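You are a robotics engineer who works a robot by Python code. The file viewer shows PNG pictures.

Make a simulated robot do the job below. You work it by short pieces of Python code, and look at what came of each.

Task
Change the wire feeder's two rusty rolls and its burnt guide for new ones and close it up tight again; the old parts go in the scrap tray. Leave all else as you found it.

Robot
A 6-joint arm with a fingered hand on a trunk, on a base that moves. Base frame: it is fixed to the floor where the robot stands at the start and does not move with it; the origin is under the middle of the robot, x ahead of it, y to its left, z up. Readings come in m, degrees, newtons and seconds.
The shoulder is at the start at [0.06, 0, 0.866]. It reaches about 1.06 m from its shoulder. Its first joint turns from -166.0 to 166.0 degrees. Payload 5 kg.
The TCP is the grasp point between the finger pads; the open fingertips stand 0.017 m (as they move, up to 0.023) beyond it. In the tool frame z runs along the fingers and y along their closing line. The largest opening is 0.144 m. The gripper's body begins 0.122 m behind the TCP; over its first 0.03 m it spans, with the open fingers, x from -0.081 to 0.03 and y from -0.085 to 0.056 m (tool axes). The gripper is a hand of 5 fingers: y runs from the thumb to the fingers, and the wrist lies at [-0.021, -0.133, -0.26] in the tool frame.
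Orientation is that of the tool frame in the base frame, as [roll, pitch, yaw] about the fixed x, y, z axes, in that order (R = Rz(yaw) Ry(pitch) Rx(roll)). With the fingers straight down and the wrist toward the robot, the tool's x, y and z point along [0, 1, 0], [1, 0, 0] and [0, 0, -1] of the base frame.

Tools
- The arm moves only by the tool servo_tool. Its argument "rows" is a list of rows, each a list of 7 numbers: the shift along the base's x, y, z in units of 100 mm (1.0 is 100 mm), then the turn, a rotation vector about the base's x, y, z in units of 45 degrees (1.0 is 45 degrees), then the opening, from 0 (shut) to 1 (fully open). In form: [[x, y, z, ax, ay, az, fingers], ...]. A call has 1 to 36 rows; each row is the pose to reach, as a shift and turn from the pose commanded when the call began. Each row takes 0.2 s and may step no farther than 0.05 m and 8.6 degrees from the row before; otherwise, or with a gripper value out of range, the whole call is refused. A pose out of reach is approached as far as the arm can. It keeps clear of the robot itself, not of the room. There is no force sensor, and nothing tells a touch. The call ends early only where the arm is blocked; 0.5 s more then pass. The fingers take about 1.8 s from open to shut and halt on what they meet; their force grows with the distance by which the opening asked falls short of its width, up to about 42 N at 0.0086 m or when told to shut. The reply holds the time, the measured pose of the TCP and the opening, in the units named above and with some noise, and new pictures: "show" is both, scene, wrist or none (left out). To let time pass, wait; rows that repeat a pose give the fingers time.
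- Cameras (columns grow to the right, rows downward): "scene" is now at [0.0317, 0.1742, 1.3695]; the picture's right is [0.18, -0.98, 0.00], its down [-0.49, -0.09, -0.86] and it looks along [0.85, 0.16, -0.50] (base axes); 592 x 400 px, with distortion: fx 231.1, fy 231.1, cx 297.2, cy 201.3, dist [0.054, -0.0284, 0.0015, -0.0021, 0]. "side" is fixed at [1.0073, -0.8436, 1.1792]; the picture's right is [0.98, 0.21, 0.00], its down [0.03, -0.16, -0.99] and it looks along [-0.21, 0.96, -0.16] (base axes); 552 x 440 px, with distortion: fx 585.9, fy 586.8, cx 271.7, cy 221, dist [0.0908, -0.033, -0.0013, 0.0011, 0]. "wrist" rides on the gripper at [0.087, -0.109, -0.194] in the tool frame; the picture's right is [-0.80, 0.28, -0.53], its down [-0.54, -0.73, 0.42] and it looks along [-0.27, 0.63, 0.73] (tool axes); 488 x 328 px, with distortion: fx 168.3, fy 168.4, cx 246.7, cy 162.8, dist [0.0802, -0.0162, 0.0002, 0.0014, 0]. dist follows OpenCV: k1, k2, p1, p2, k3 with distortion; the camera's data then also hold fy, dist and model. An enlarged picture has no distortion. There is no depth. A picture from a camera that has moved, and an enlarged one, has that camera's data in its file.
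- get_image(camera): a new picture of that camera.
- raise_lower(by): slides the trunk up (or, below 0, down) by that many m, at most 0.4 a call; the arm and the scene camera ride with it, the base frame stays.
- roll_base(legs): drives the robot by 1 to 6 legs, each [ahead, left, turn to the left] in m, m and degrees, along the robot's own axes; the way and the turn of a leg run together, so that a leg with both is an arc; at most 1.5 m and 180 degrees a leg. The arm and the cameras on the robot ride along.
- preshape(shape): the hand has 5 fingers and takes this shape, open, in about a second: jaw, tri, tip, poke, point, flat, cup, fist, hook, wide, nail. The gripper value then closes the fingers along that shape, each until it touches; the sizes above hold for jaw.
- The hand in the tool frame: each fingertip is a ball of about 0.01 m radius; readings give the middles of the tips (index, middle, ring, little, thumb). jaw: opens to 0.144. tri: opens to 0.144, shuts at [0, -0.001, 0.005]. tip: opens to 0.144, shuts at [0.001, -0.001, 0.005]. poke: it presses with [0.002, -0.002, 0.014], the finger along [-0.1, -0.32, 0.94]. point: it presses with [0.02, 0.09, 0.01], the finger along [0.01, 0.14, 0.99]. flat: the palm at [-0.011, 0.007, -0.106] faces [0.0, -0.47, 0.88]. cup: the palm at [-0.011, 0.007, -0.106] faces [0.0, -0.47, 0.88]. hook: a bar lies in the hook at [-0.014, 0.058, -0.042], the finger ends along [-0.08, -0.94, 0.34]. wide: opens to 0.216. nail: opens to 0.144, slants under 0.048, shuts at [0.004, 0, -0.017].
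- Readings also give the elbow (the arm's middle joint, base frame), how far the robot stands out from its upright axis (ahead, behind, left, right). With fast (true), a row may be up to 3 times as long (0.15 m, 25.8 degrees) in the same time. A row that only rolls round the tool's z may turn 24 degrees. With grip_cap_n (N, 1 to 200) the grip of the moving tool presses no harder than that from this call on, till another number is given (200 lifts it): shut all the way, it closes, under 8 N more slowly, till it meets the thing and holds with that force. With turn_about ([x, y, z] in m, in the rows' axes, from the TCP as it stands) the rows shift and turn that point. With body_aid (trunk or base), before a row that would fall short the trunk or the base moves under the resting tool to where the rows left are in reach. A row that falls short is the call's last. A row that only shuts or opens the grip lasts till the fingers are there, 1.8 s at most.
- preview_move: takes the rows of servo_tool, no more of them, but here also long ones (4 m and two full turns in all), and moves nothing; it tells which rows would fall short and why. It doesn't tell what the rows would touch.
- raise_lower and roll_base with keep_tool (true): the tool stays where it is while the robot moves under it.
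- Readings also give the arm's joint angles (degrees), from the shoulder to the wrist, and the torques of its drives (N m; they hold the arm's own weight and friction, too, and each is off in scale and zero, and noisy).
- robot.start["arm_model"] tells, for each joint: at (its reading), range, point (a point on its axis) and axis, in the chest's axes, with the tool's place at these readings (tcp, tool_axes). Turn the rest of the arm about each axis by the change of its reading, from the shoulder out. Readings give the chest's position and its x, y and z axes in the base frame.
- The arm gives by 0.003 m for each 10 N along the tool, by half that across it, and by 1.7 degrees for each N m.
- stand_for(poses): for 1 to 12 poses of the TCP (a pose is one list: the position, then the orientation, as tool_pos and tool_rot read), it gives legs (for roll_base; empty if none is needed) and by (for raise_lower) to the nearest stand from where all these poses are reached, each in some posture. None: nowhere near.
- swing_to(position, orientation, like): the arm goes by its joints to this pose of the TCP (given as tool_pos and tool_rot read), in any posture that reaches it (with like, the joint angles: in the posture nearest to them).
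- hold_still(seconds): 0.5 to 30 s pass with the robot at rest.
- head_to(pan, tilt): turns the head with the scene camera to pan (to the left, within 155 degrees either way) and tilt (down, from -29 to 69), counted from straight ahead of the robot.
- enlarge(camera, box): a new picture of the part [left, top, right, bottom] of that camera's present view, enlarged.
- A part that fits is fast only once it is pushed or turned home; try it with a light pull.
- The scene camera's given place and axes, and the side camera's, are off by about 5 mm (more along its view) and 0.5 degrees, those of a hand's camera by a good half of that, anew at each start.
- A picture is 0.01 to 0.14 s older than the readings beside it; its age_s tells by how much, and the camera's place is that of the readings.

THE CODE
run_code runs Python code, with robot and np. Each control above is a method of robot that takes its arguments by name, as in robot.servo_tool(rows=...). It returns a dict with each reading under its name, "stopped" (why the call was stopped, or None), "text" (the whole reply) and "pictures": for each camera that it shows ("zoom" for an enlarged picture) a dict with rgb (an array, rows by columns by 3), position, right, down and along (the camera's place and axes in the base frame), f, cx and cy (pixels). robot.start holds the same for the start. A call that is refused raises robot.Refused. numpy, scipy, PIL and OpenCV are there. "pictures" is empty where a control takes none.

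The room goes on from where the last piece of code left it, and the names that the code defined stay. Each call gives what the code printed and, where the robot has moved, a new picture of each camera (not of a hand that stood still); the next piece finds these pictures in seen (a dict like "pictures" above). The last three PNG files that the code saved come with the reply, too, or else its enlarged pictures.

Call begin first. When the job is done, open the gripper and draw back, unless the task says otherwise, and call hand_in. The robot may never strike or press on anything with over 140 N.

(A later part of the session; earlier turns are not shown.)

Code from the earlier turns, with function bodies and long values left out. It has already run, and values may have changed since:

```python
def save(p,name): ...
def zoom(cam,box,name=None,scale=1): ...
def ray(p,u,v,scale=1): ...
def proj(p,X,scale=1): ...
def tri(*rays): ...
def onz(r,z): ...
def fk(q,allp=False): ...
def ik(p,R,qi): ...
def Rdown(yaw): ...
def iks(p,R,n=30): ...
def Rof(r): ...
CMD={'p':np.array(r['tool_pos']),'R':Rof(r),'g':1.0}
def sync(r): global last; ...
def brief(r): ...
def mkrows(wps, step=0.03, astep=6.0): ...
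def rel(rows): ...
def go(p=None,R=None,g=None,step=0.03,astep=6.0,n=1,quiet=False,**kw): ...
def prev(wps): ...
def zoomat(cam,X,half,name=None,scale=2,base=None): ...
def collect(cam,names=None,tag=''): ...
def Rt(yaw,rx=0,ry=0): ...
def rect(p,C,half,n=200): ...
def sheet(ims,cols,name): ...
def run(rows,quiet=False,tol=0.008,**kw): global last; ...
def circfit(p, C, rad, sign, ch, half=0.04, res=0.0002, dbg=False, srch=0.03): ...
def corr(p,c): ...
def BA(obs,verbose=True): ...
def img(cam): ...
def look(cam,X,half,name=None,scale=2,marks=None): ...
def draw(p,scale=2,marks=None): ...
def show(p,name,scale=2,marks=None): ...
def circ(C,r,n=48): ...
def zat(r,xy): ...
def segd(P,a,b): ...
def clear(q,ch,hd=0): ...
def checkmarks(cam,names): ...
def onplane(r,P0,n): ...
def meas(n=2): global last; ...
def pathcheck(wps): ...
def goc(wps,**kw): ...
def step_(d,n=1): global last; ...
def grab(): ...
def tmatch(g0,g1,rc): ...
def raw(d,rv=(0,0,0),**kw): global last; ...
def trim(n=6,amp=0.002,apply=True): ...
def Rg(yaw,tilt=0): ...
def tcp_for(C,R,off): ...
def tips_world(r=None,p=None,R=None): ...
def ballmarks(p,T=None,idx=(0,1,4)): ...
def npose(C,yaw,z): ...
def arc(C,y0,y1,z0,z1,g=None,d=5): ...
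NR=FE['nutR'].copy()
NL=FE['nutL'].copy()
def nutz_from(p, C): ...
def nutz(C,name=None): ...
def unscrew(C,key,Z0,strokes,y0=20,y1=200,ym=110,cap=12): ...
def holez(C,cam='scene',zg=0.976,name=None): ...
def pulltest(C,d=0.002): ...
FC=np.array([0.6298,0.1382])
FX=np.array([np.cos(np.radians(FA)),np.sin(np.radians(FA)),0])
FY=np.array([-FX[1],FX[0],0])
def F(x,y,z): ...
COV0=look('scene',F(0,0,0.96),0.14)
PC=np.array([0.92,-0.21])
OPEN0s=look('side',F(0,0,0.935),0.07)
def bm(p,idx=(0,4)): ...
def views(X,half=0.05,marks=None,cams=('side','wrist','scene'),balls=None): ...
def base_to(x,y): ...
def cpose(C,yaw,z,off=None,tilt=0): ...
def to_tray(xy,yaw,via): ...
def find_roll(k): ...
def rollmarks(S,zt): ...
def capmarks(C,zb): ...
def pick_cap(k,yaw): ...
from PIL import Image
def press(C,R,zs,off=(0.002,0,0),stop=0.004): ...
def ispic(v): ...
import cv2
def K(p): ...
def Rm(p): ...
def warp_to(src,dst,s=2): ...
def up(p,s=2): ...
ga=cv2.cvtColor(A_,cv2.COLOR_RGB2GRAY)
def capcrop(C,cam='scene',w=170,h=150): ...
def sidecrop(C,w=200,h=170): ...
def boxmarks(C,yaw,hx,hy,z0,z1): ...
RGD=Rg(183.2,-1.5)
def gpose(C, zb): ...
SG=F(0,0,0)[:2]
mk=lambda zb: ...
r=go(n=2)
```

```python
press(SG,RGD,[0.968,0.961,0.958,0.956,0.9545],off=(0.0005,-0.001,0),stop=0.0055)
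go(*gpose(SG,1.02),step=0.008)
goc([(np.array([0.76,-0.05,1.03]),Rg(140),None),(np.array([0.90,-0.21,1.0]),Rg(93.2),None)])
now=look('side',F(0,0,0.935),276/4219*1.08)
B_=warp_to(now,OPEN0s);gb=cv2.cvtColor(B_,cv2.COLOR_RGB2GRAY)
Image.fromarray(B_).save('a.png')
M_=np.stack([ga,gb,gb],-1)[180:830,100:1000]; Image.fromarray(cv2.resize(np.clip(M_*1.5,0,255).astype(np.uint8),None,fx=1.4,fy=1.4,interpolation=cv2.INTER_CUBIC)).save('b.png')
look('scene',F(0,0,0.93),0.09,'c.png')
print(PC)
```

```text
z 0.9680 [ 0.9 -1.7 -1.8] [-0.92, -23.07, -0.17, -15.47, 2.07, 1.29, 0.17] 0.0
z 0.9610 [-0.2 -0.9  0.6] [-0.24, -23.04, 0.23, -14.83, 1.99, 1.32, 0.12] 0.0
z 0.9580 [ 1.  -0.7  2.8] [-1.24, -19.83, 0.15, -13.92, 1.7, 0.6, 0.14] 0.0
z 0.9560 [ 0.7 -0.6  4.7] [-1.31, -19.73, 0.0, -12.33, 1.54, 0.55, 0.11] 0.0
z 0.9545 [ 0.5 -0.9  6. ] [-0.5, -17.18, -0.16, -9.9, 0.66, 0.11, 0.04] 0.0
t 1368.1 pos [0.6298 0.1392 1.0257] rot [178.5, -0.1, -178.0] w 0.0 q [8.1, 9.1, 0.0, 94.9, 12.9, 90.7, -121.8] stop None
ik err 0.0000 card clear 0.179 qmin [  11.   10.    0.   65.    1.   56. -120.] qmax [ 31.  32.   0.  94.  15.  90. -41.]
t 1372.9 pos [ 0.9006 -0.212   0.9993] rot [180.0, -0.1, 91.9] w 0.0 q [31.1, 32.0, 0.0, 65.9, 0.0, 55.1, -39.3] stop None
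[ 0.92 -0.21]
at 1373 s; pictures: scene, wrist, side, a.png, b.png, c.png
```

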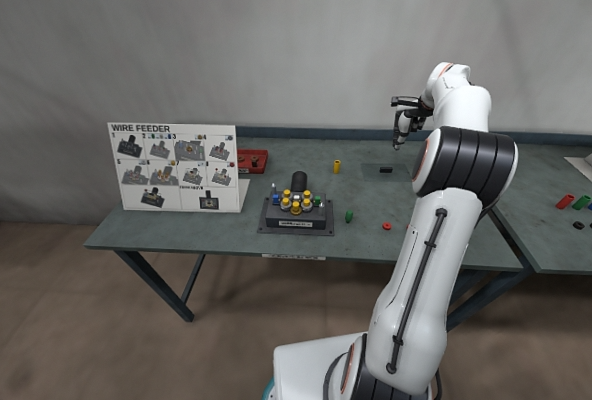

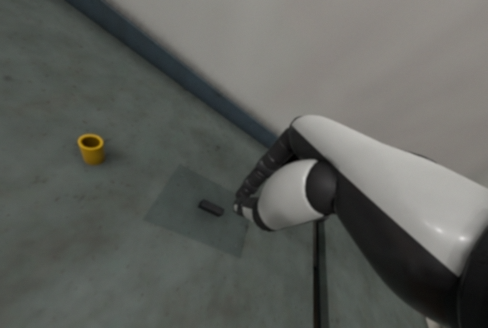

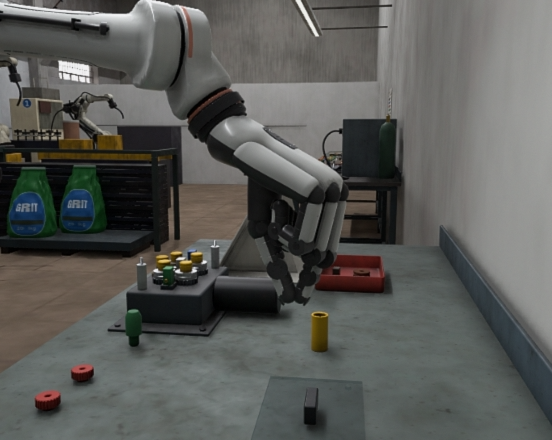

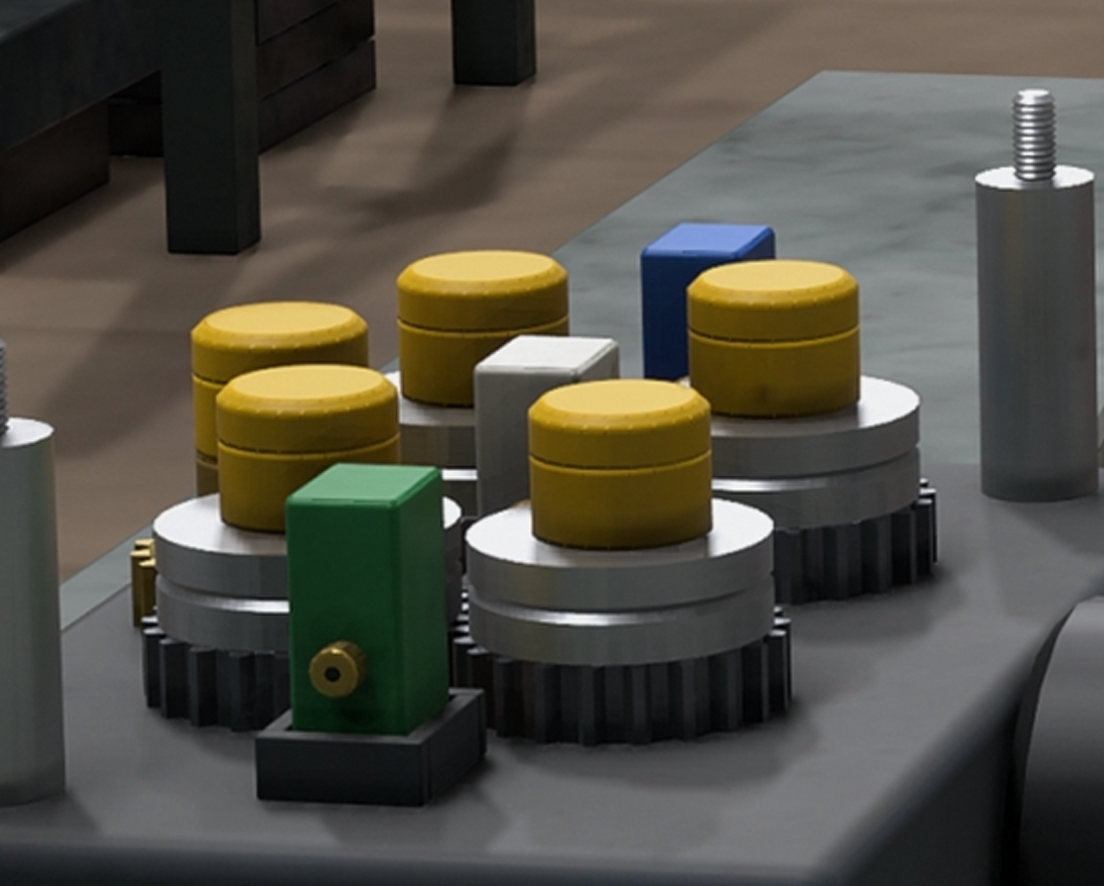

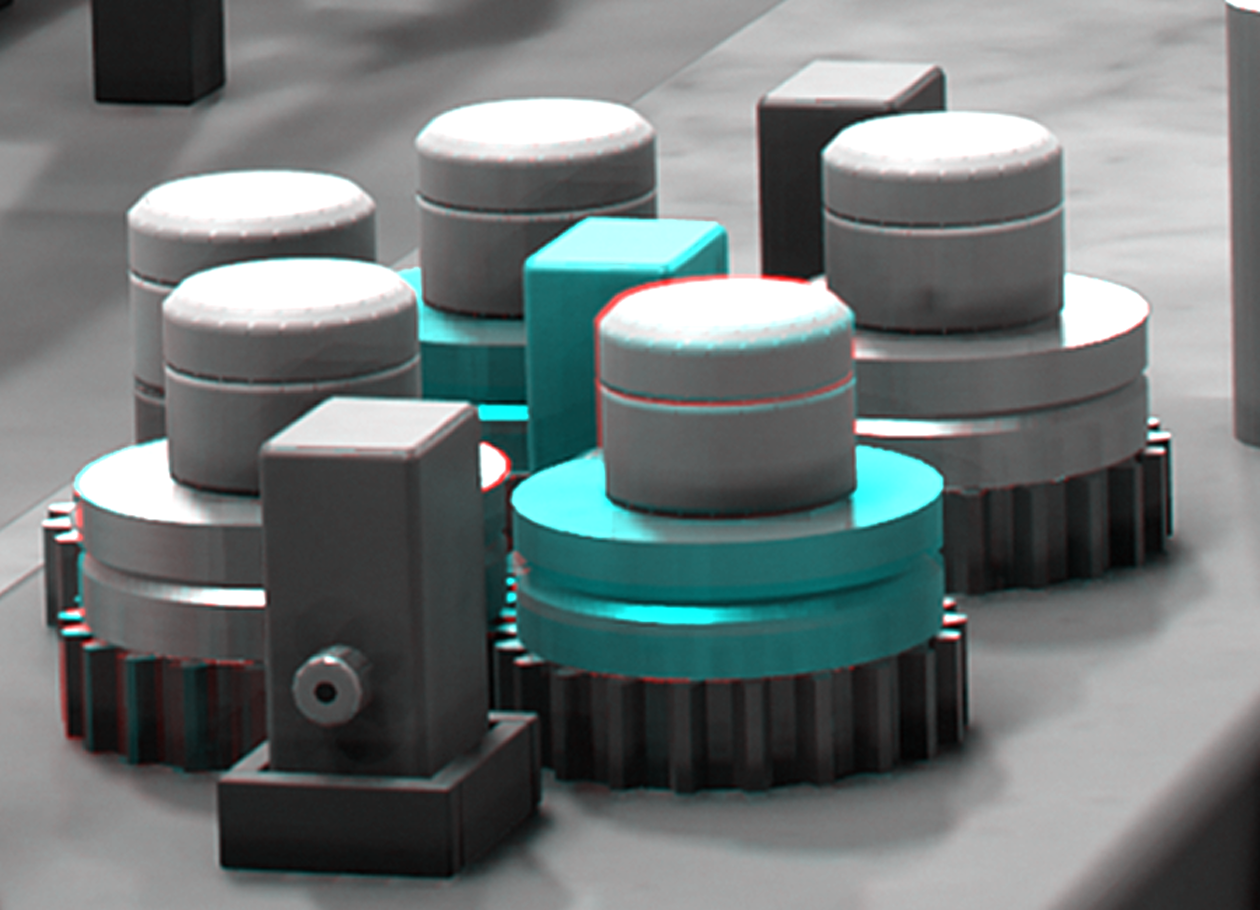

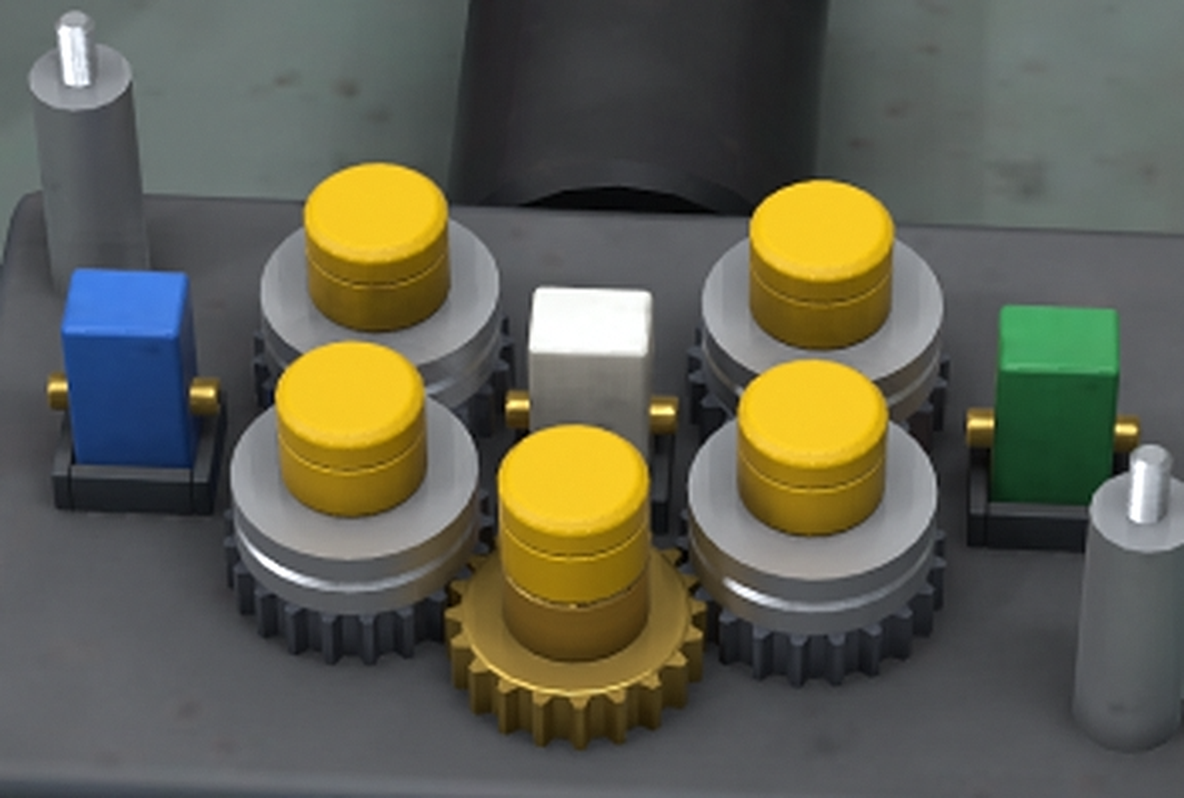

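```python
r=robot.preshape(shape='tri'); CMD['g']=1.0
go(g=0.25); trim()
def Fof(C,yaw):
    c,s=np.cos(np.radians(yaw)),np.sin(np.radians(yaw))
    return lambda x,y,z: np.array([C[0]+c*x-s*y,C[1]+s*x+c*y,z])
dR=np.array([(NR[:2]-FC[:2])@FX[:2],(NR[:2]-FC[:2])@FY[:2]]); dL=np.array([(NL[:2]-FC[:2])@FX[:2],(NL[:2]-FC[:2])@FY[:2]]); print(dR,dL)
def covmarks(C,yaw,zb):
    G=Fof(C,yaw)
    return boxmarks(C,yaw,0.06,0.098,zb,zb+0.004)+boxmarks(C,yaw,0.0065,0.025,zb+0.004,zb+0.026)+[circ(G(*dR,zb+0.004),0.004),circ(G(*dL,zb+0.004),0.004)]
show(COV0,'c.png',2,covmarks(FC,3.2,0.9538))
VC=views(np.array([*PC,0.86]),0.13,covmarks(PC,3.2,0.851),('wrist','scene'))
```

```text
t 1376.2 pos [ 0.9008 -0.212   0.9994] rot [179.9, 0.2, 92.0] w 0.0348 q [31.1, 32.1, 0.0, 65.9, 0.0, 55.2, -39.3] stop None
trim [-0.3  1.1 -0. ] [0.16 0.11 1.2 ]
[-0.0423 -0.0823] [0.0419 0.0822]
at 1380 s; pictures: scene, wrist, side, c.png, a.png, b.png
```

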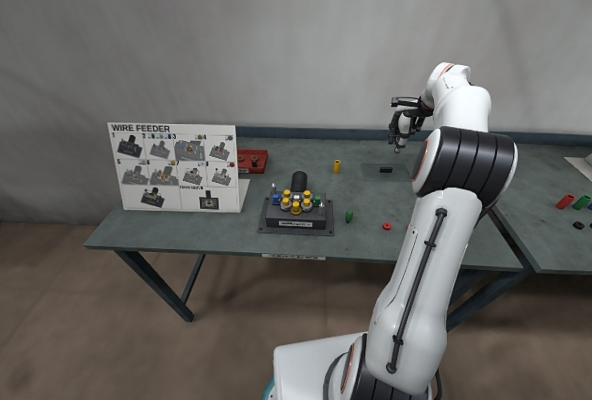

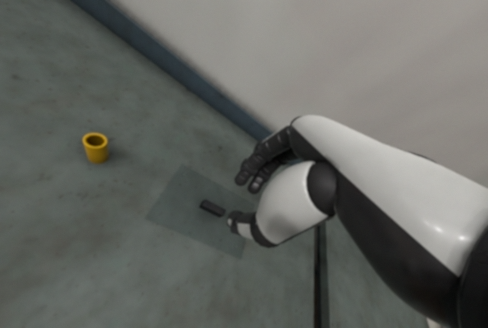

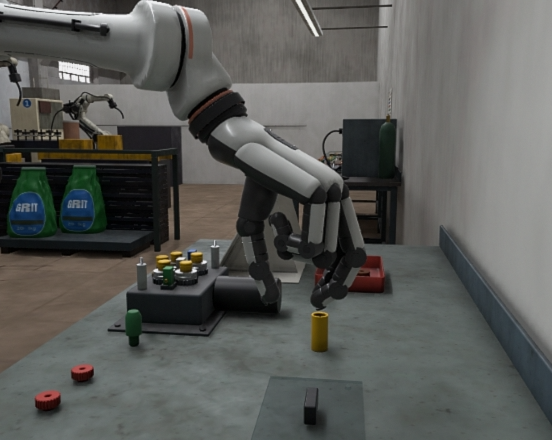

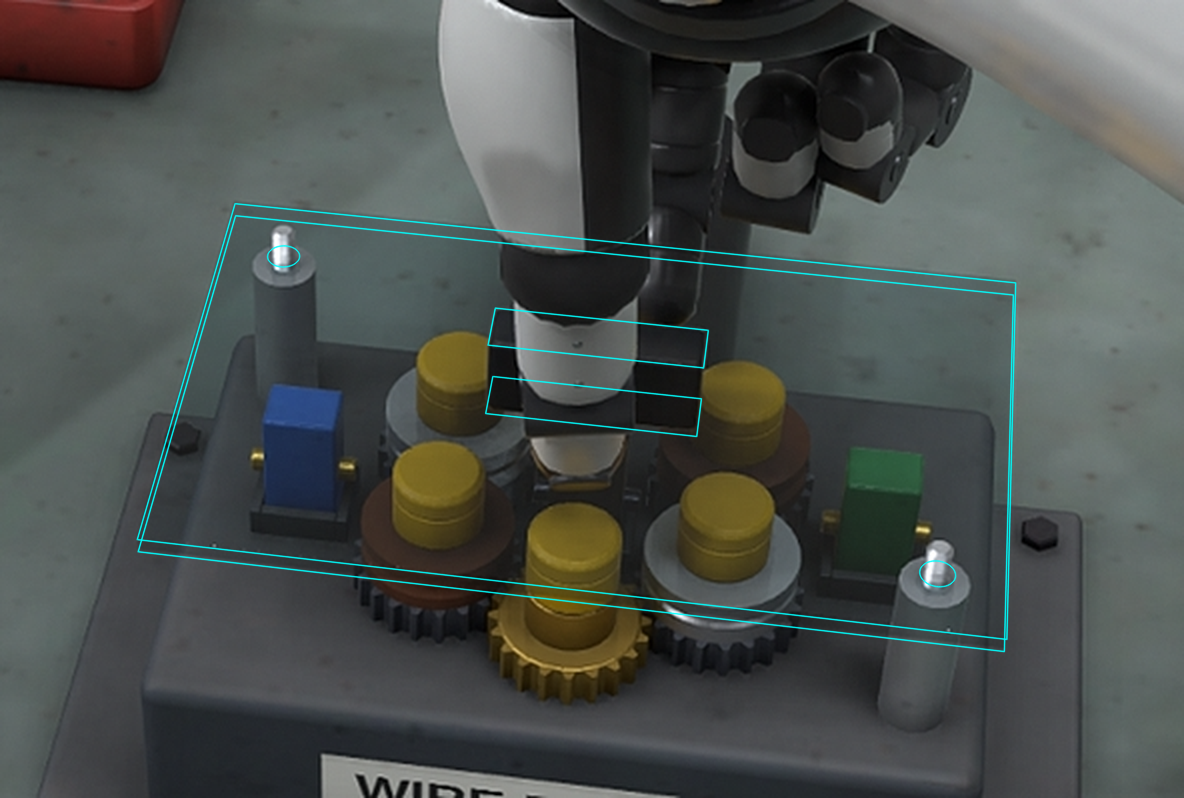

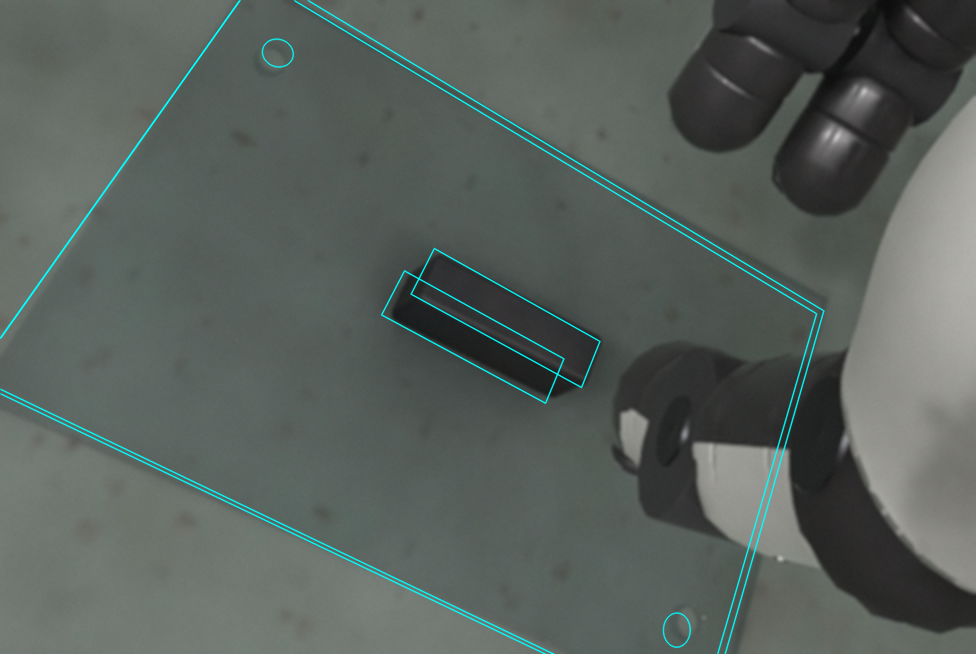

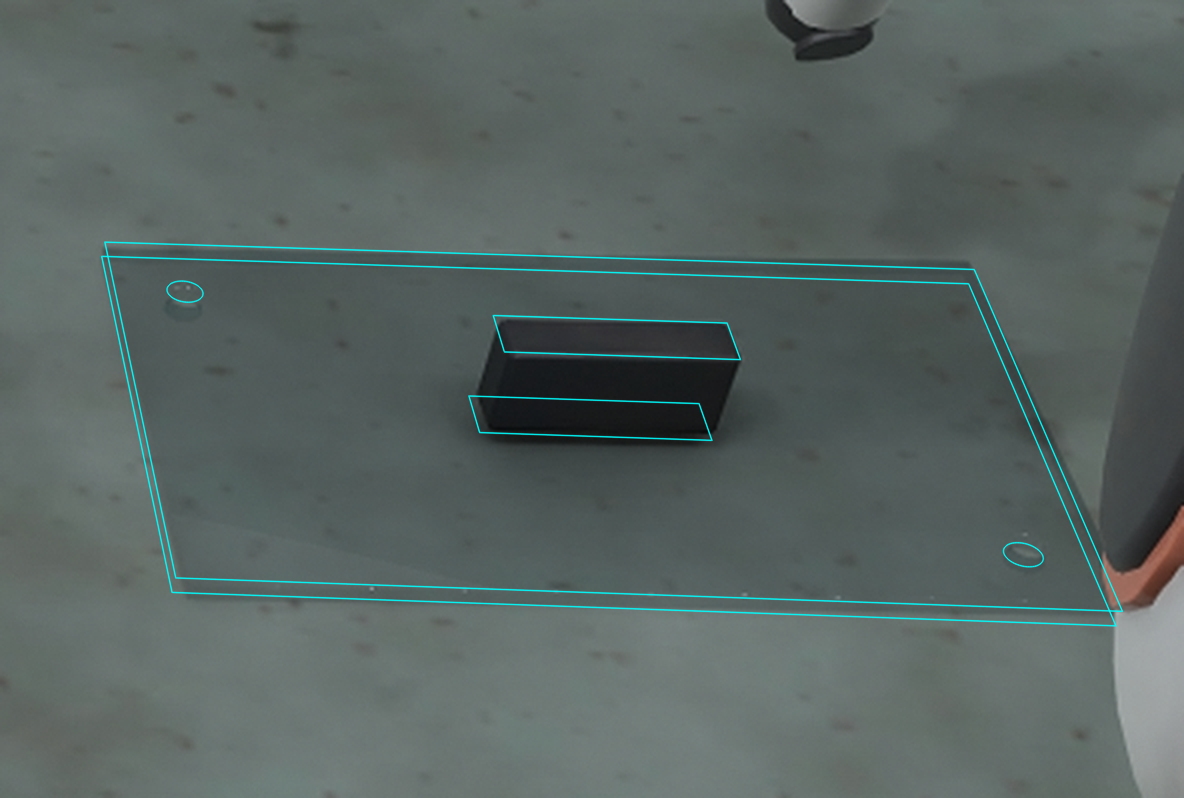

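```python
PC2=np.array([0.920,-0.2108]); YC=2.0
HOFF=np.array([0.0,-0.001,0.0])
def hpose(C,yaw,z,Rx=None):
    R=Rg(yaw+90) if Rx is None else Rx@Rg(yaw+90)
    return tcp_for([C[0],C[1],z],R,HOFF),R
goc([(*hpose(PC2,YC,0.91),0.25)]); trim()
go(*hpose(PC2,YC,0.8748),step=0.005,n=2)
look('side',np.array([*PC2,0.87]),0.04,'c.png',marks=covmarks(PC2,YC,0.851))
r=go(g=0.0,grip_cap_n=14); r=go(n=3); print(r['fingertips'],r['joint torques'])
r=go(*hpose(PC2,YC,0.8948),step=0.003,n=2); print(r['fingertips'],r['joint torques'])
VC=views(np.array([*PC2,0.88]),0.13,covmarks(PC2,YC,0.871),('side','scene'))
```

```text
ik err 0.0000 card clear 0.447 qmin [ 30.  34.   0.  67.   2.  44. -40.] qmax [ 31.  38.   0.  69.   5.  53. -39.]
t 1381.6 pos [ 0.9199 -0.2108  0.9094] rot [-179.7, -0.2, 92.1] w 0.0351 q [30.7, 38.3, 0.0, 68.5, 5.2, 45.4, -39.4] stop None
trim [ 0.5 -0.7  0.5] [-0.09 -0.2  -0.1 ]
t 1388.1 pos [ 0.9216 -0.2107  0.876 ] rot [-179.8, -0.1, 92.1] w 0.0351 q [30.7, 39.9, 0.0, 70.9, 8.1, 40.8, -40.1] stop None
t 1389.8 pos [ 0.9208 -0.2125  0.8748] rot [-179.9, -0.2, 92.2] w 0.009 q [30.7, 39.9, 0.0, 70.9, 8.2, 40.7, -40.2] stop None
t 1390.6 pos [ 0.9209 -0.2125  0.8749] rot [-179.9, -0.2, 92.2] w 0.0087 q [30.7, 39.9, 0.0, 70.9, 8.2, 40.7, -40.2] stop None
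[[0.0133, 0.0138, 0.0066], [-0.0131, 0.0149, 0.0047], [-0.0353, -0.0072, -0.0921], [-0.0518, -0.0087, -0.1], [-0.0001, -0.0162, 0.0042]] [-0.8, -35.68, 0.15, -17.99, 0.62, -1.52, 0.26]
t 1392.5 pos [ 0.9214 -0.2124  0.8961] rot [-179.8, -0.2, 92.1] w 0.0087 q [30.7, 39.0, 0.0, 69.5, 6.4, 43.4, -39.8] stop None
[[0.0133, 0.0138, 0.0066], [-0.0131, 0.0149, 0.0047], [-0.0369, -0.0072, -0.0934], [-0.0518, -0.0087, -0.1], [-0.0002, -0.0149, 0.0041]] [-0.82, -35.39, 0.07, -18.67, 0.57, -1.52, 0.21]
at 1392 s; pictures: scene, wrist, side, c.png, a.png, b.png
```

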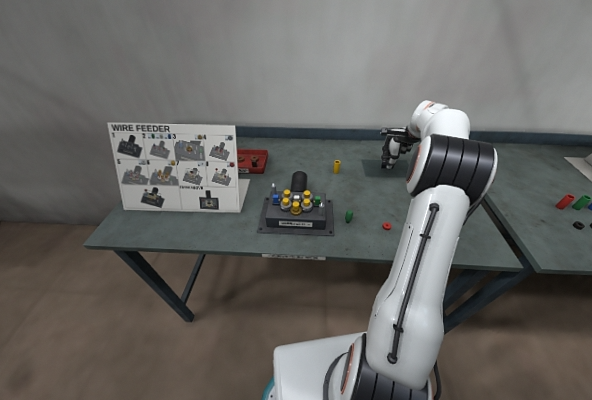

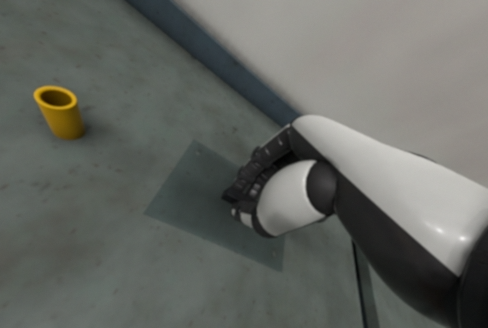

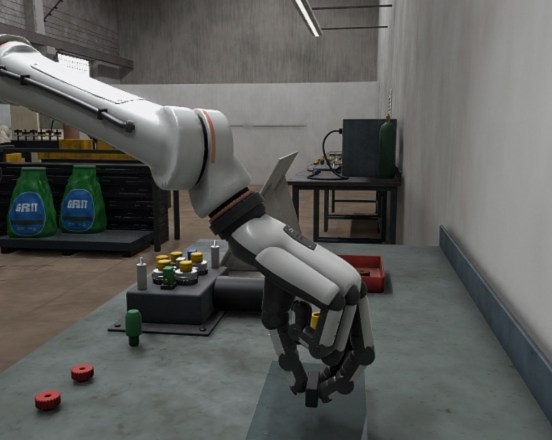

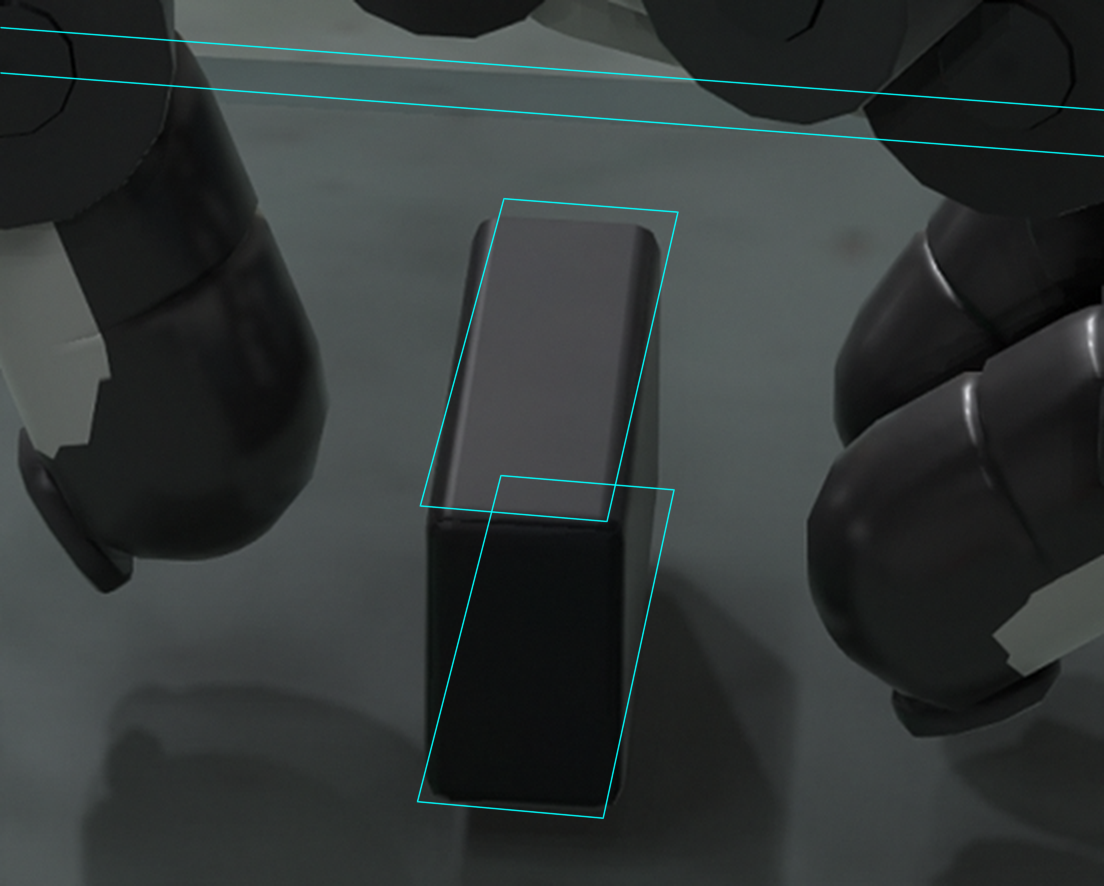

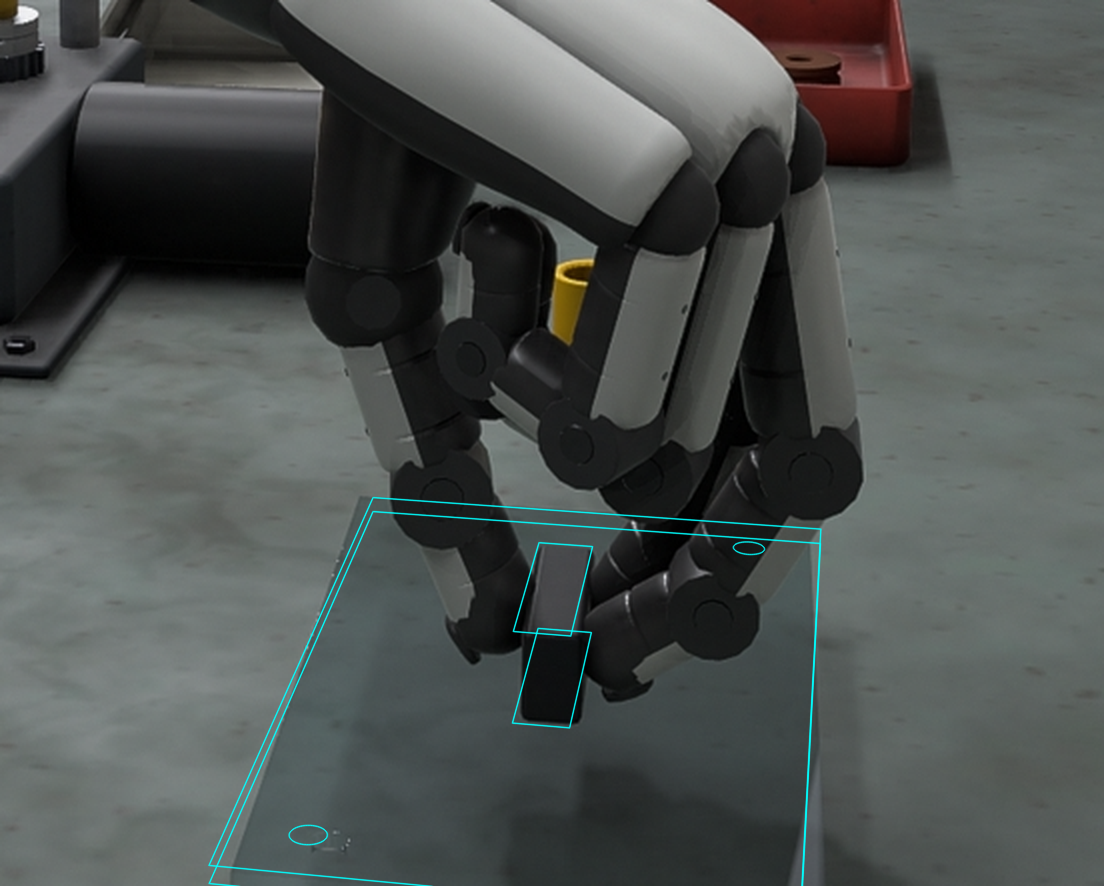

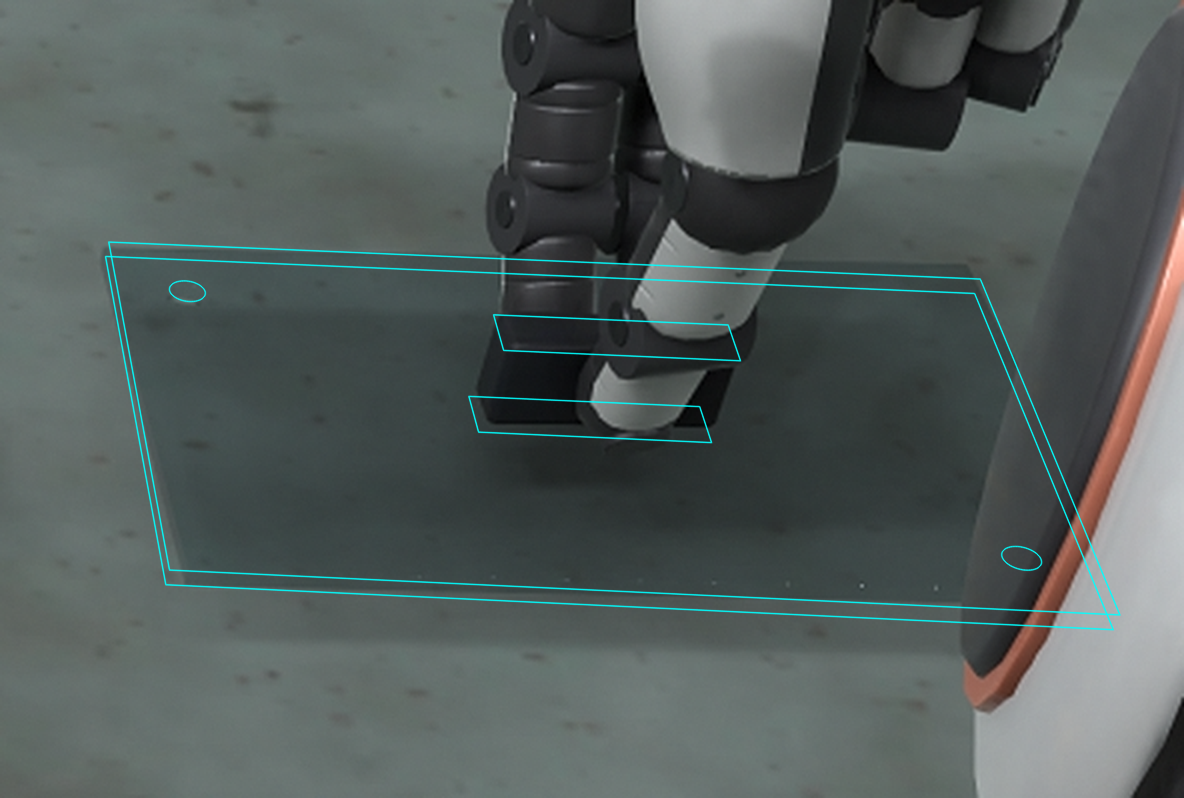

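```python
go(*hpose(PC2,YC,1.025),step=0.015)
goc([(*hpose(FC,0.4,1.025),None)],step=0.02)
go(*hpose(FC,0.4,1.002),step=0.005); trim()
go(*hpose(FC,0.4,0.9958),step=0.004,n=2)
ZB=0.972
VC=views(np.array([*FC[:2],0.965]),0.125,covmarks(FC,3.2,ZB),('side','scene','wrist'))
```

```text
t 1394.8 pos [ 0.9208 -0.2121  1.0253] rot [-179.8, -0.1, 92.1] w 0.0086 q [30.8, 36.6, 0.0, 55.2, -3.7, 62.6, -39.2] stop None
ik err 0.0000 card clear 0.161 qmin [-13. -10.   0.  64. -37.  44. -36.] qmax [ 29.  31.   0. 115.  -3.  58.  27.]
t 1400.4 pos [0.6327 0.1376 1.0248] rot [-179.7, 0.0, 90.7] w 0.0082 q [-12.1, -9.7, 0.0, 114.8, -36.1, 50.6, 25.6] stop None
t 1401.8 pos [0.6329 0.138  1.0013] rot [-179.7, 0.0, 90.7] w 0.0091 q [-12.2, -8.9, 0.0, 117.4, -36.6, 47.1, 28.6] stop None
trim [-0.8 -0.2 -0. ] [ 0.  -0.3 -0.3]
t 1406.3 pos [0.6295 0.1368 0.9958] rot [179.8, 0.0, 90.3] w 0.0091 q [-12.6, -9.1, 0.0, 118.6, -37.9, 45.9, 31.2] stop None
at 1406 s; pictures: scene, wrist, side, a.png, b.png, c.png
```

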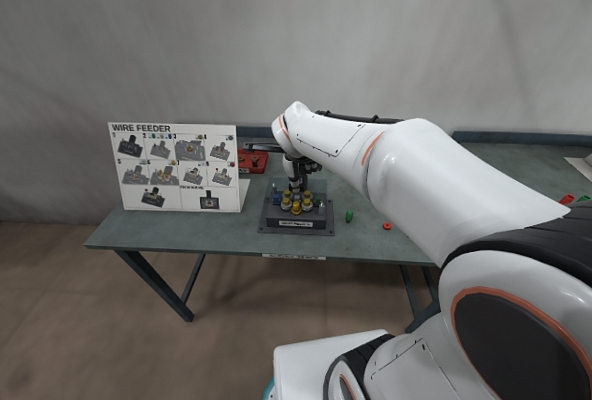

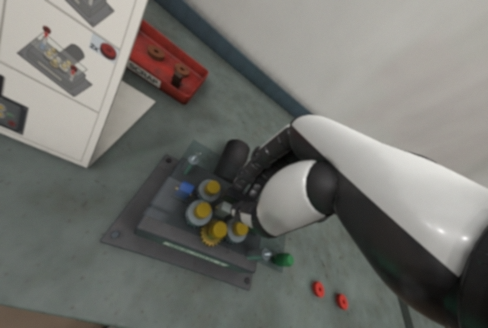

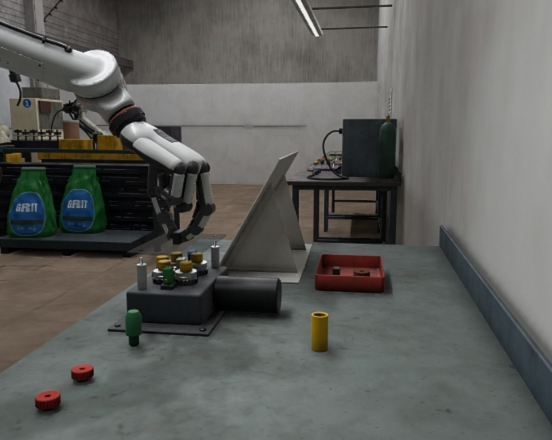

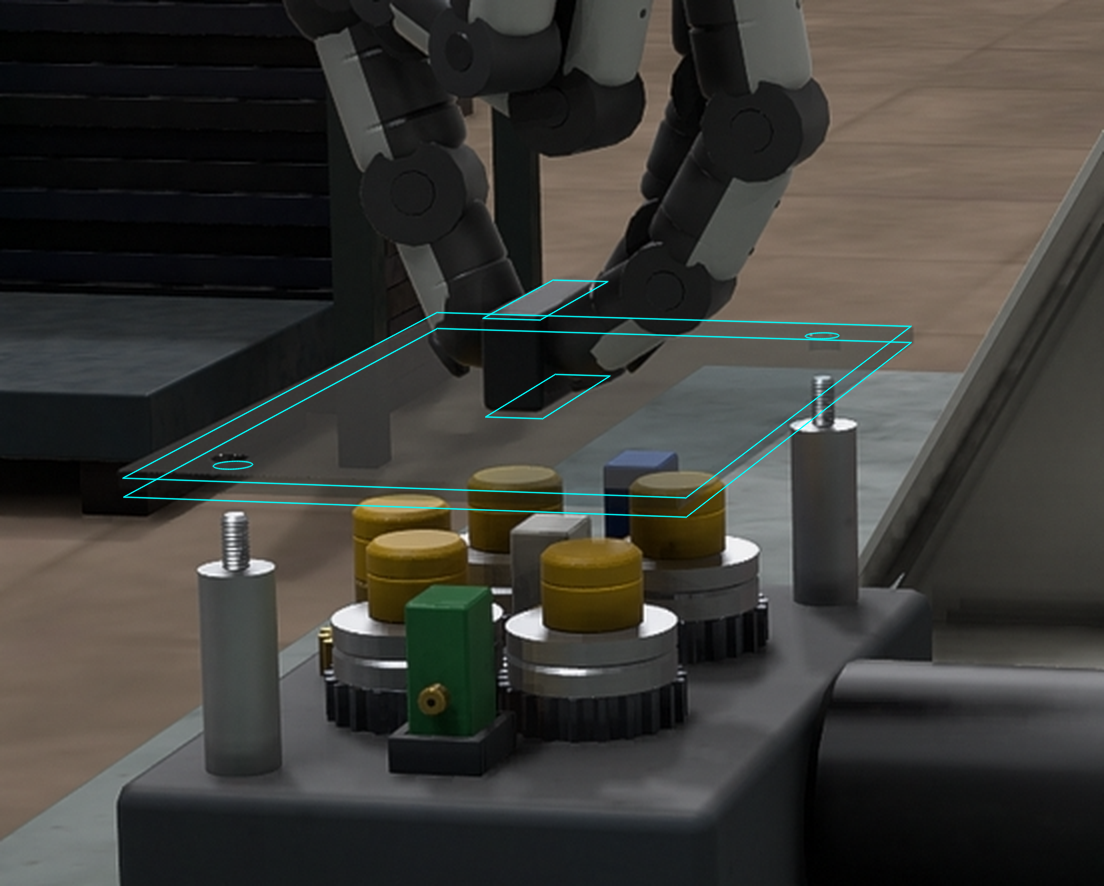

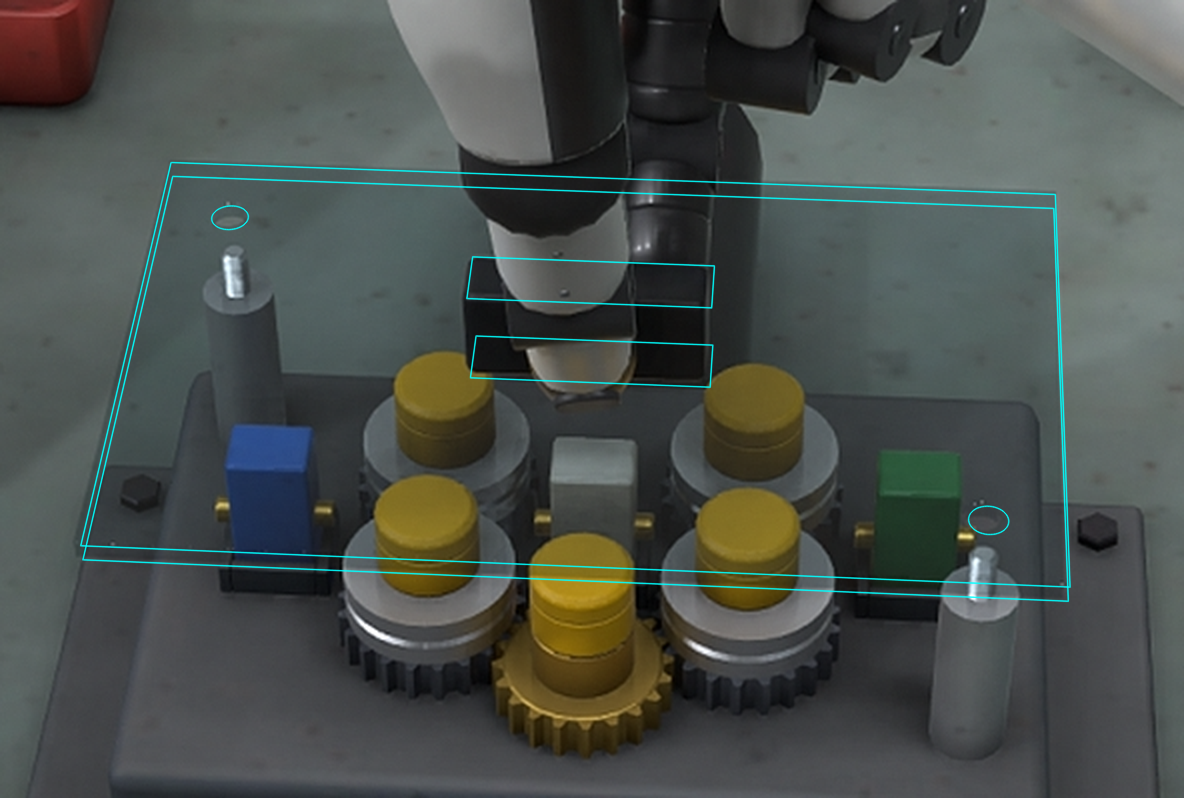

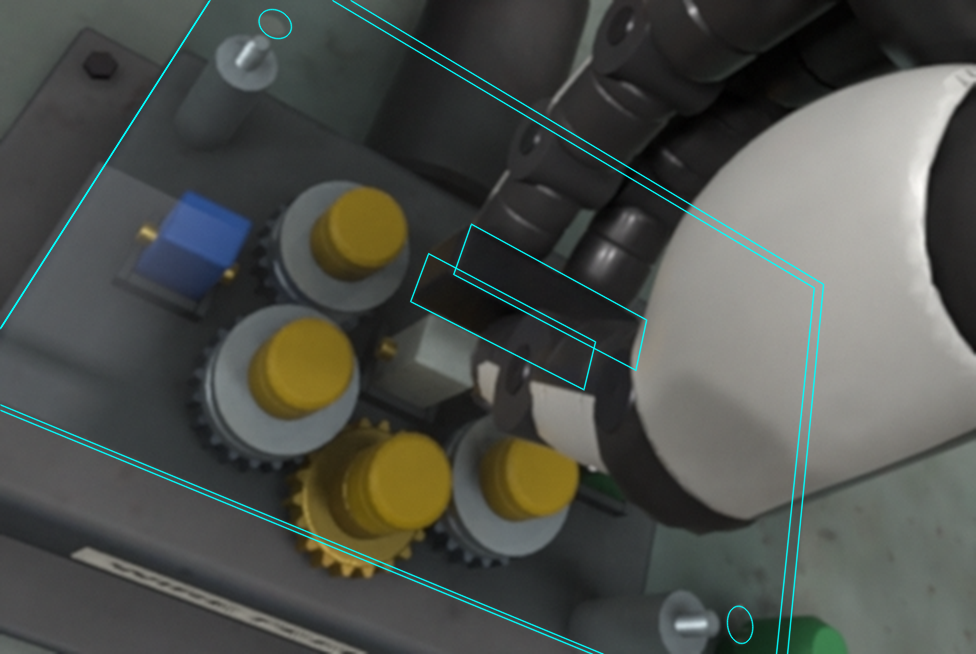

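```python
def tile(cam,X,half,size=400,marks=None,gain=True,navg=2):
    X=np.array(X,float); ps=[look(cam,X,max(half*1.6,0.03)) for _ in range(navg)]
    p=ps[0]; d=(X-p['position'])@p['along']
    f=size/2/half*d
    uv=proj(p,X)[0]
    q=dict(p); q['f']=f; q['cx']=size/2-(uv[0]-p['cx'])*f/p['f']; q['cy']=size/2-(uv[1]-p['cy'])*f/p['f']; q['rgb']=np.zeros((size,size,3),np.uint8)
    im=np.mean([warp_to(dict(pp,right=p['right'],down=p['down'],along=p['along']) if cam!='side' else pp,q,1).astype(float) for pp in ps],0)
    if gain:
        c=im[size//4:3*size//4,size//4:3*size//4]; lo,hi=np.percentile(c,1),np.percentile(c,90); lo*=0.8; hi=max(hi*1.25,lo+30)
        im=(im-lo)/(hi-lo)*255
    q['rgb']=np.clip(im,0,255).astype(np.uint8)
    return q,draw(q,1,marks)
def holesheet(zb,name='a.png',half=0.015,cams=('side','scene','wrist')):
    T=[];Q={}
    for k,C in (('R',NR),('L',NL)):
        for cam in cams:
            mk=[np.array([[C[0],C[1],0.9538],[C[0],C[1],zb+0.006]]),circ([C[0],C[1],zb+0.004],0.004)]
            q,im=tile(cam,[C[0],C[1],(zb+0.9655)/2+0.002],half,marks=mk); T.append(im); Q[k,cam]=q
    sheet(T,len(cams),name); return Q
Q=holesheet(ZB)
sheet([Q[k,c]['rgb'] for k in 'RL' for c in ('side','scene','wrist')],3,'b.png')
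```

```text
at 1406 s; pictures: a.png, b.png
```

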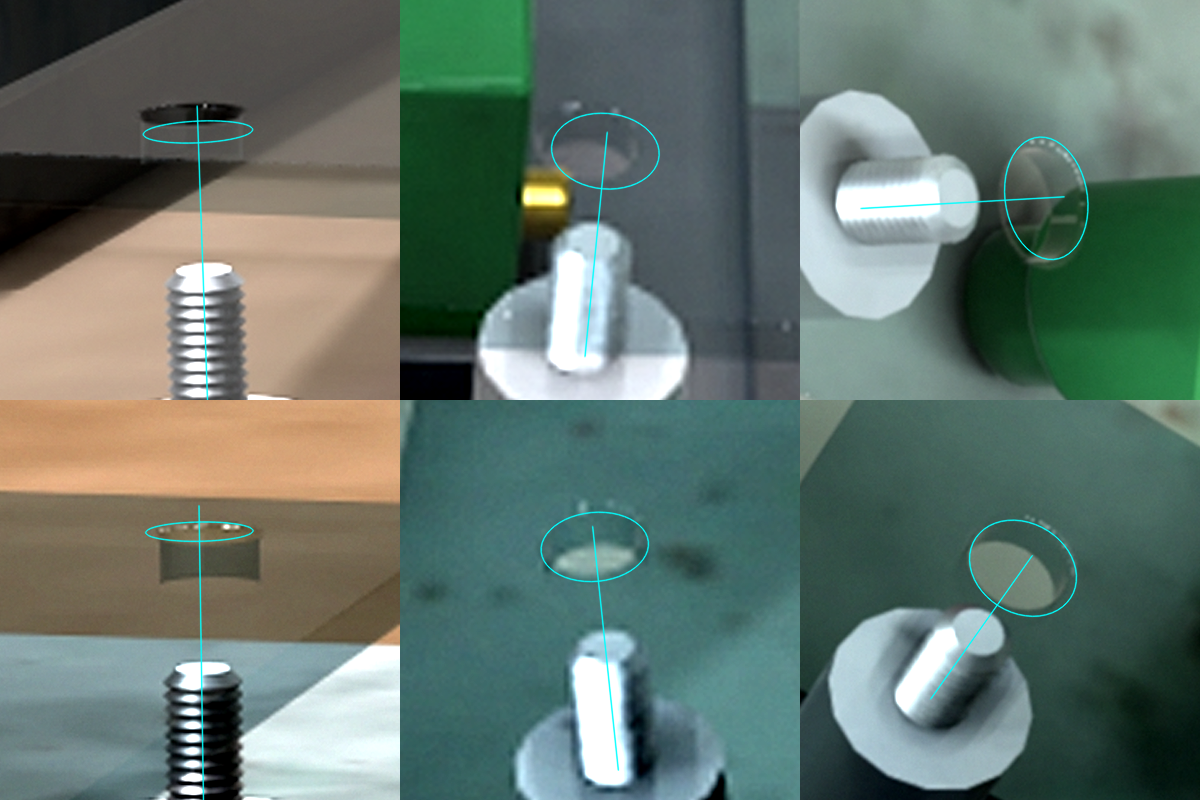

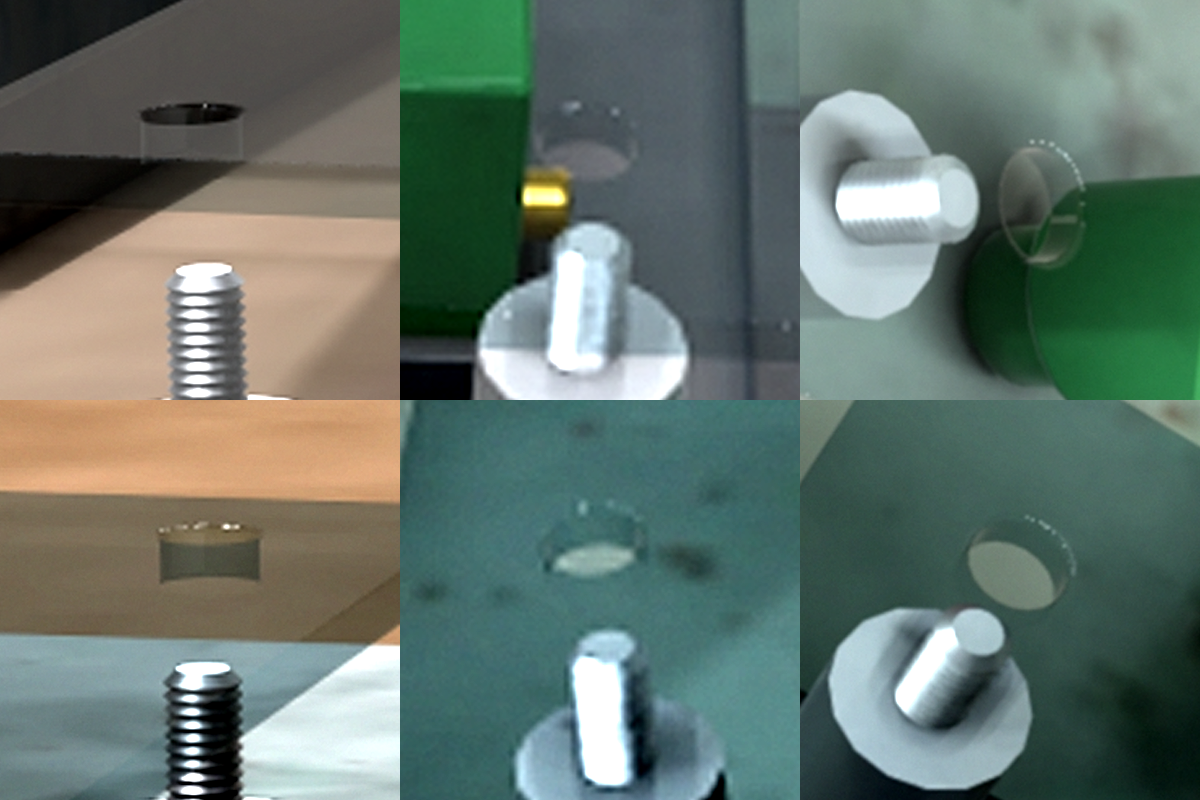

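```python
raw([0.0001,-0.0007,-0.0006],rv=(np.radians(0.4),0,np.radians(0.62)))
r=go(*hpose(FC,0.4,0.9913),step=0.003,n=2)
Q=holesheet(0.9675)
sheet([Q[k,c]['rgb'] for k in 'RL' for c in ('side','scene','wrist')],3,'b.png')
```

```text
t 1407.8 pos [0.6306 0.1372 0.9894] rot [179.9, -0.5, 90.7] w 0.0091 q [-12.0, -9.1, 0.0, 119.4, -36.6, 44.4, 30.6] stop None
at 1408 s; pictures: scene, wrist, side, a.png, b.png
```

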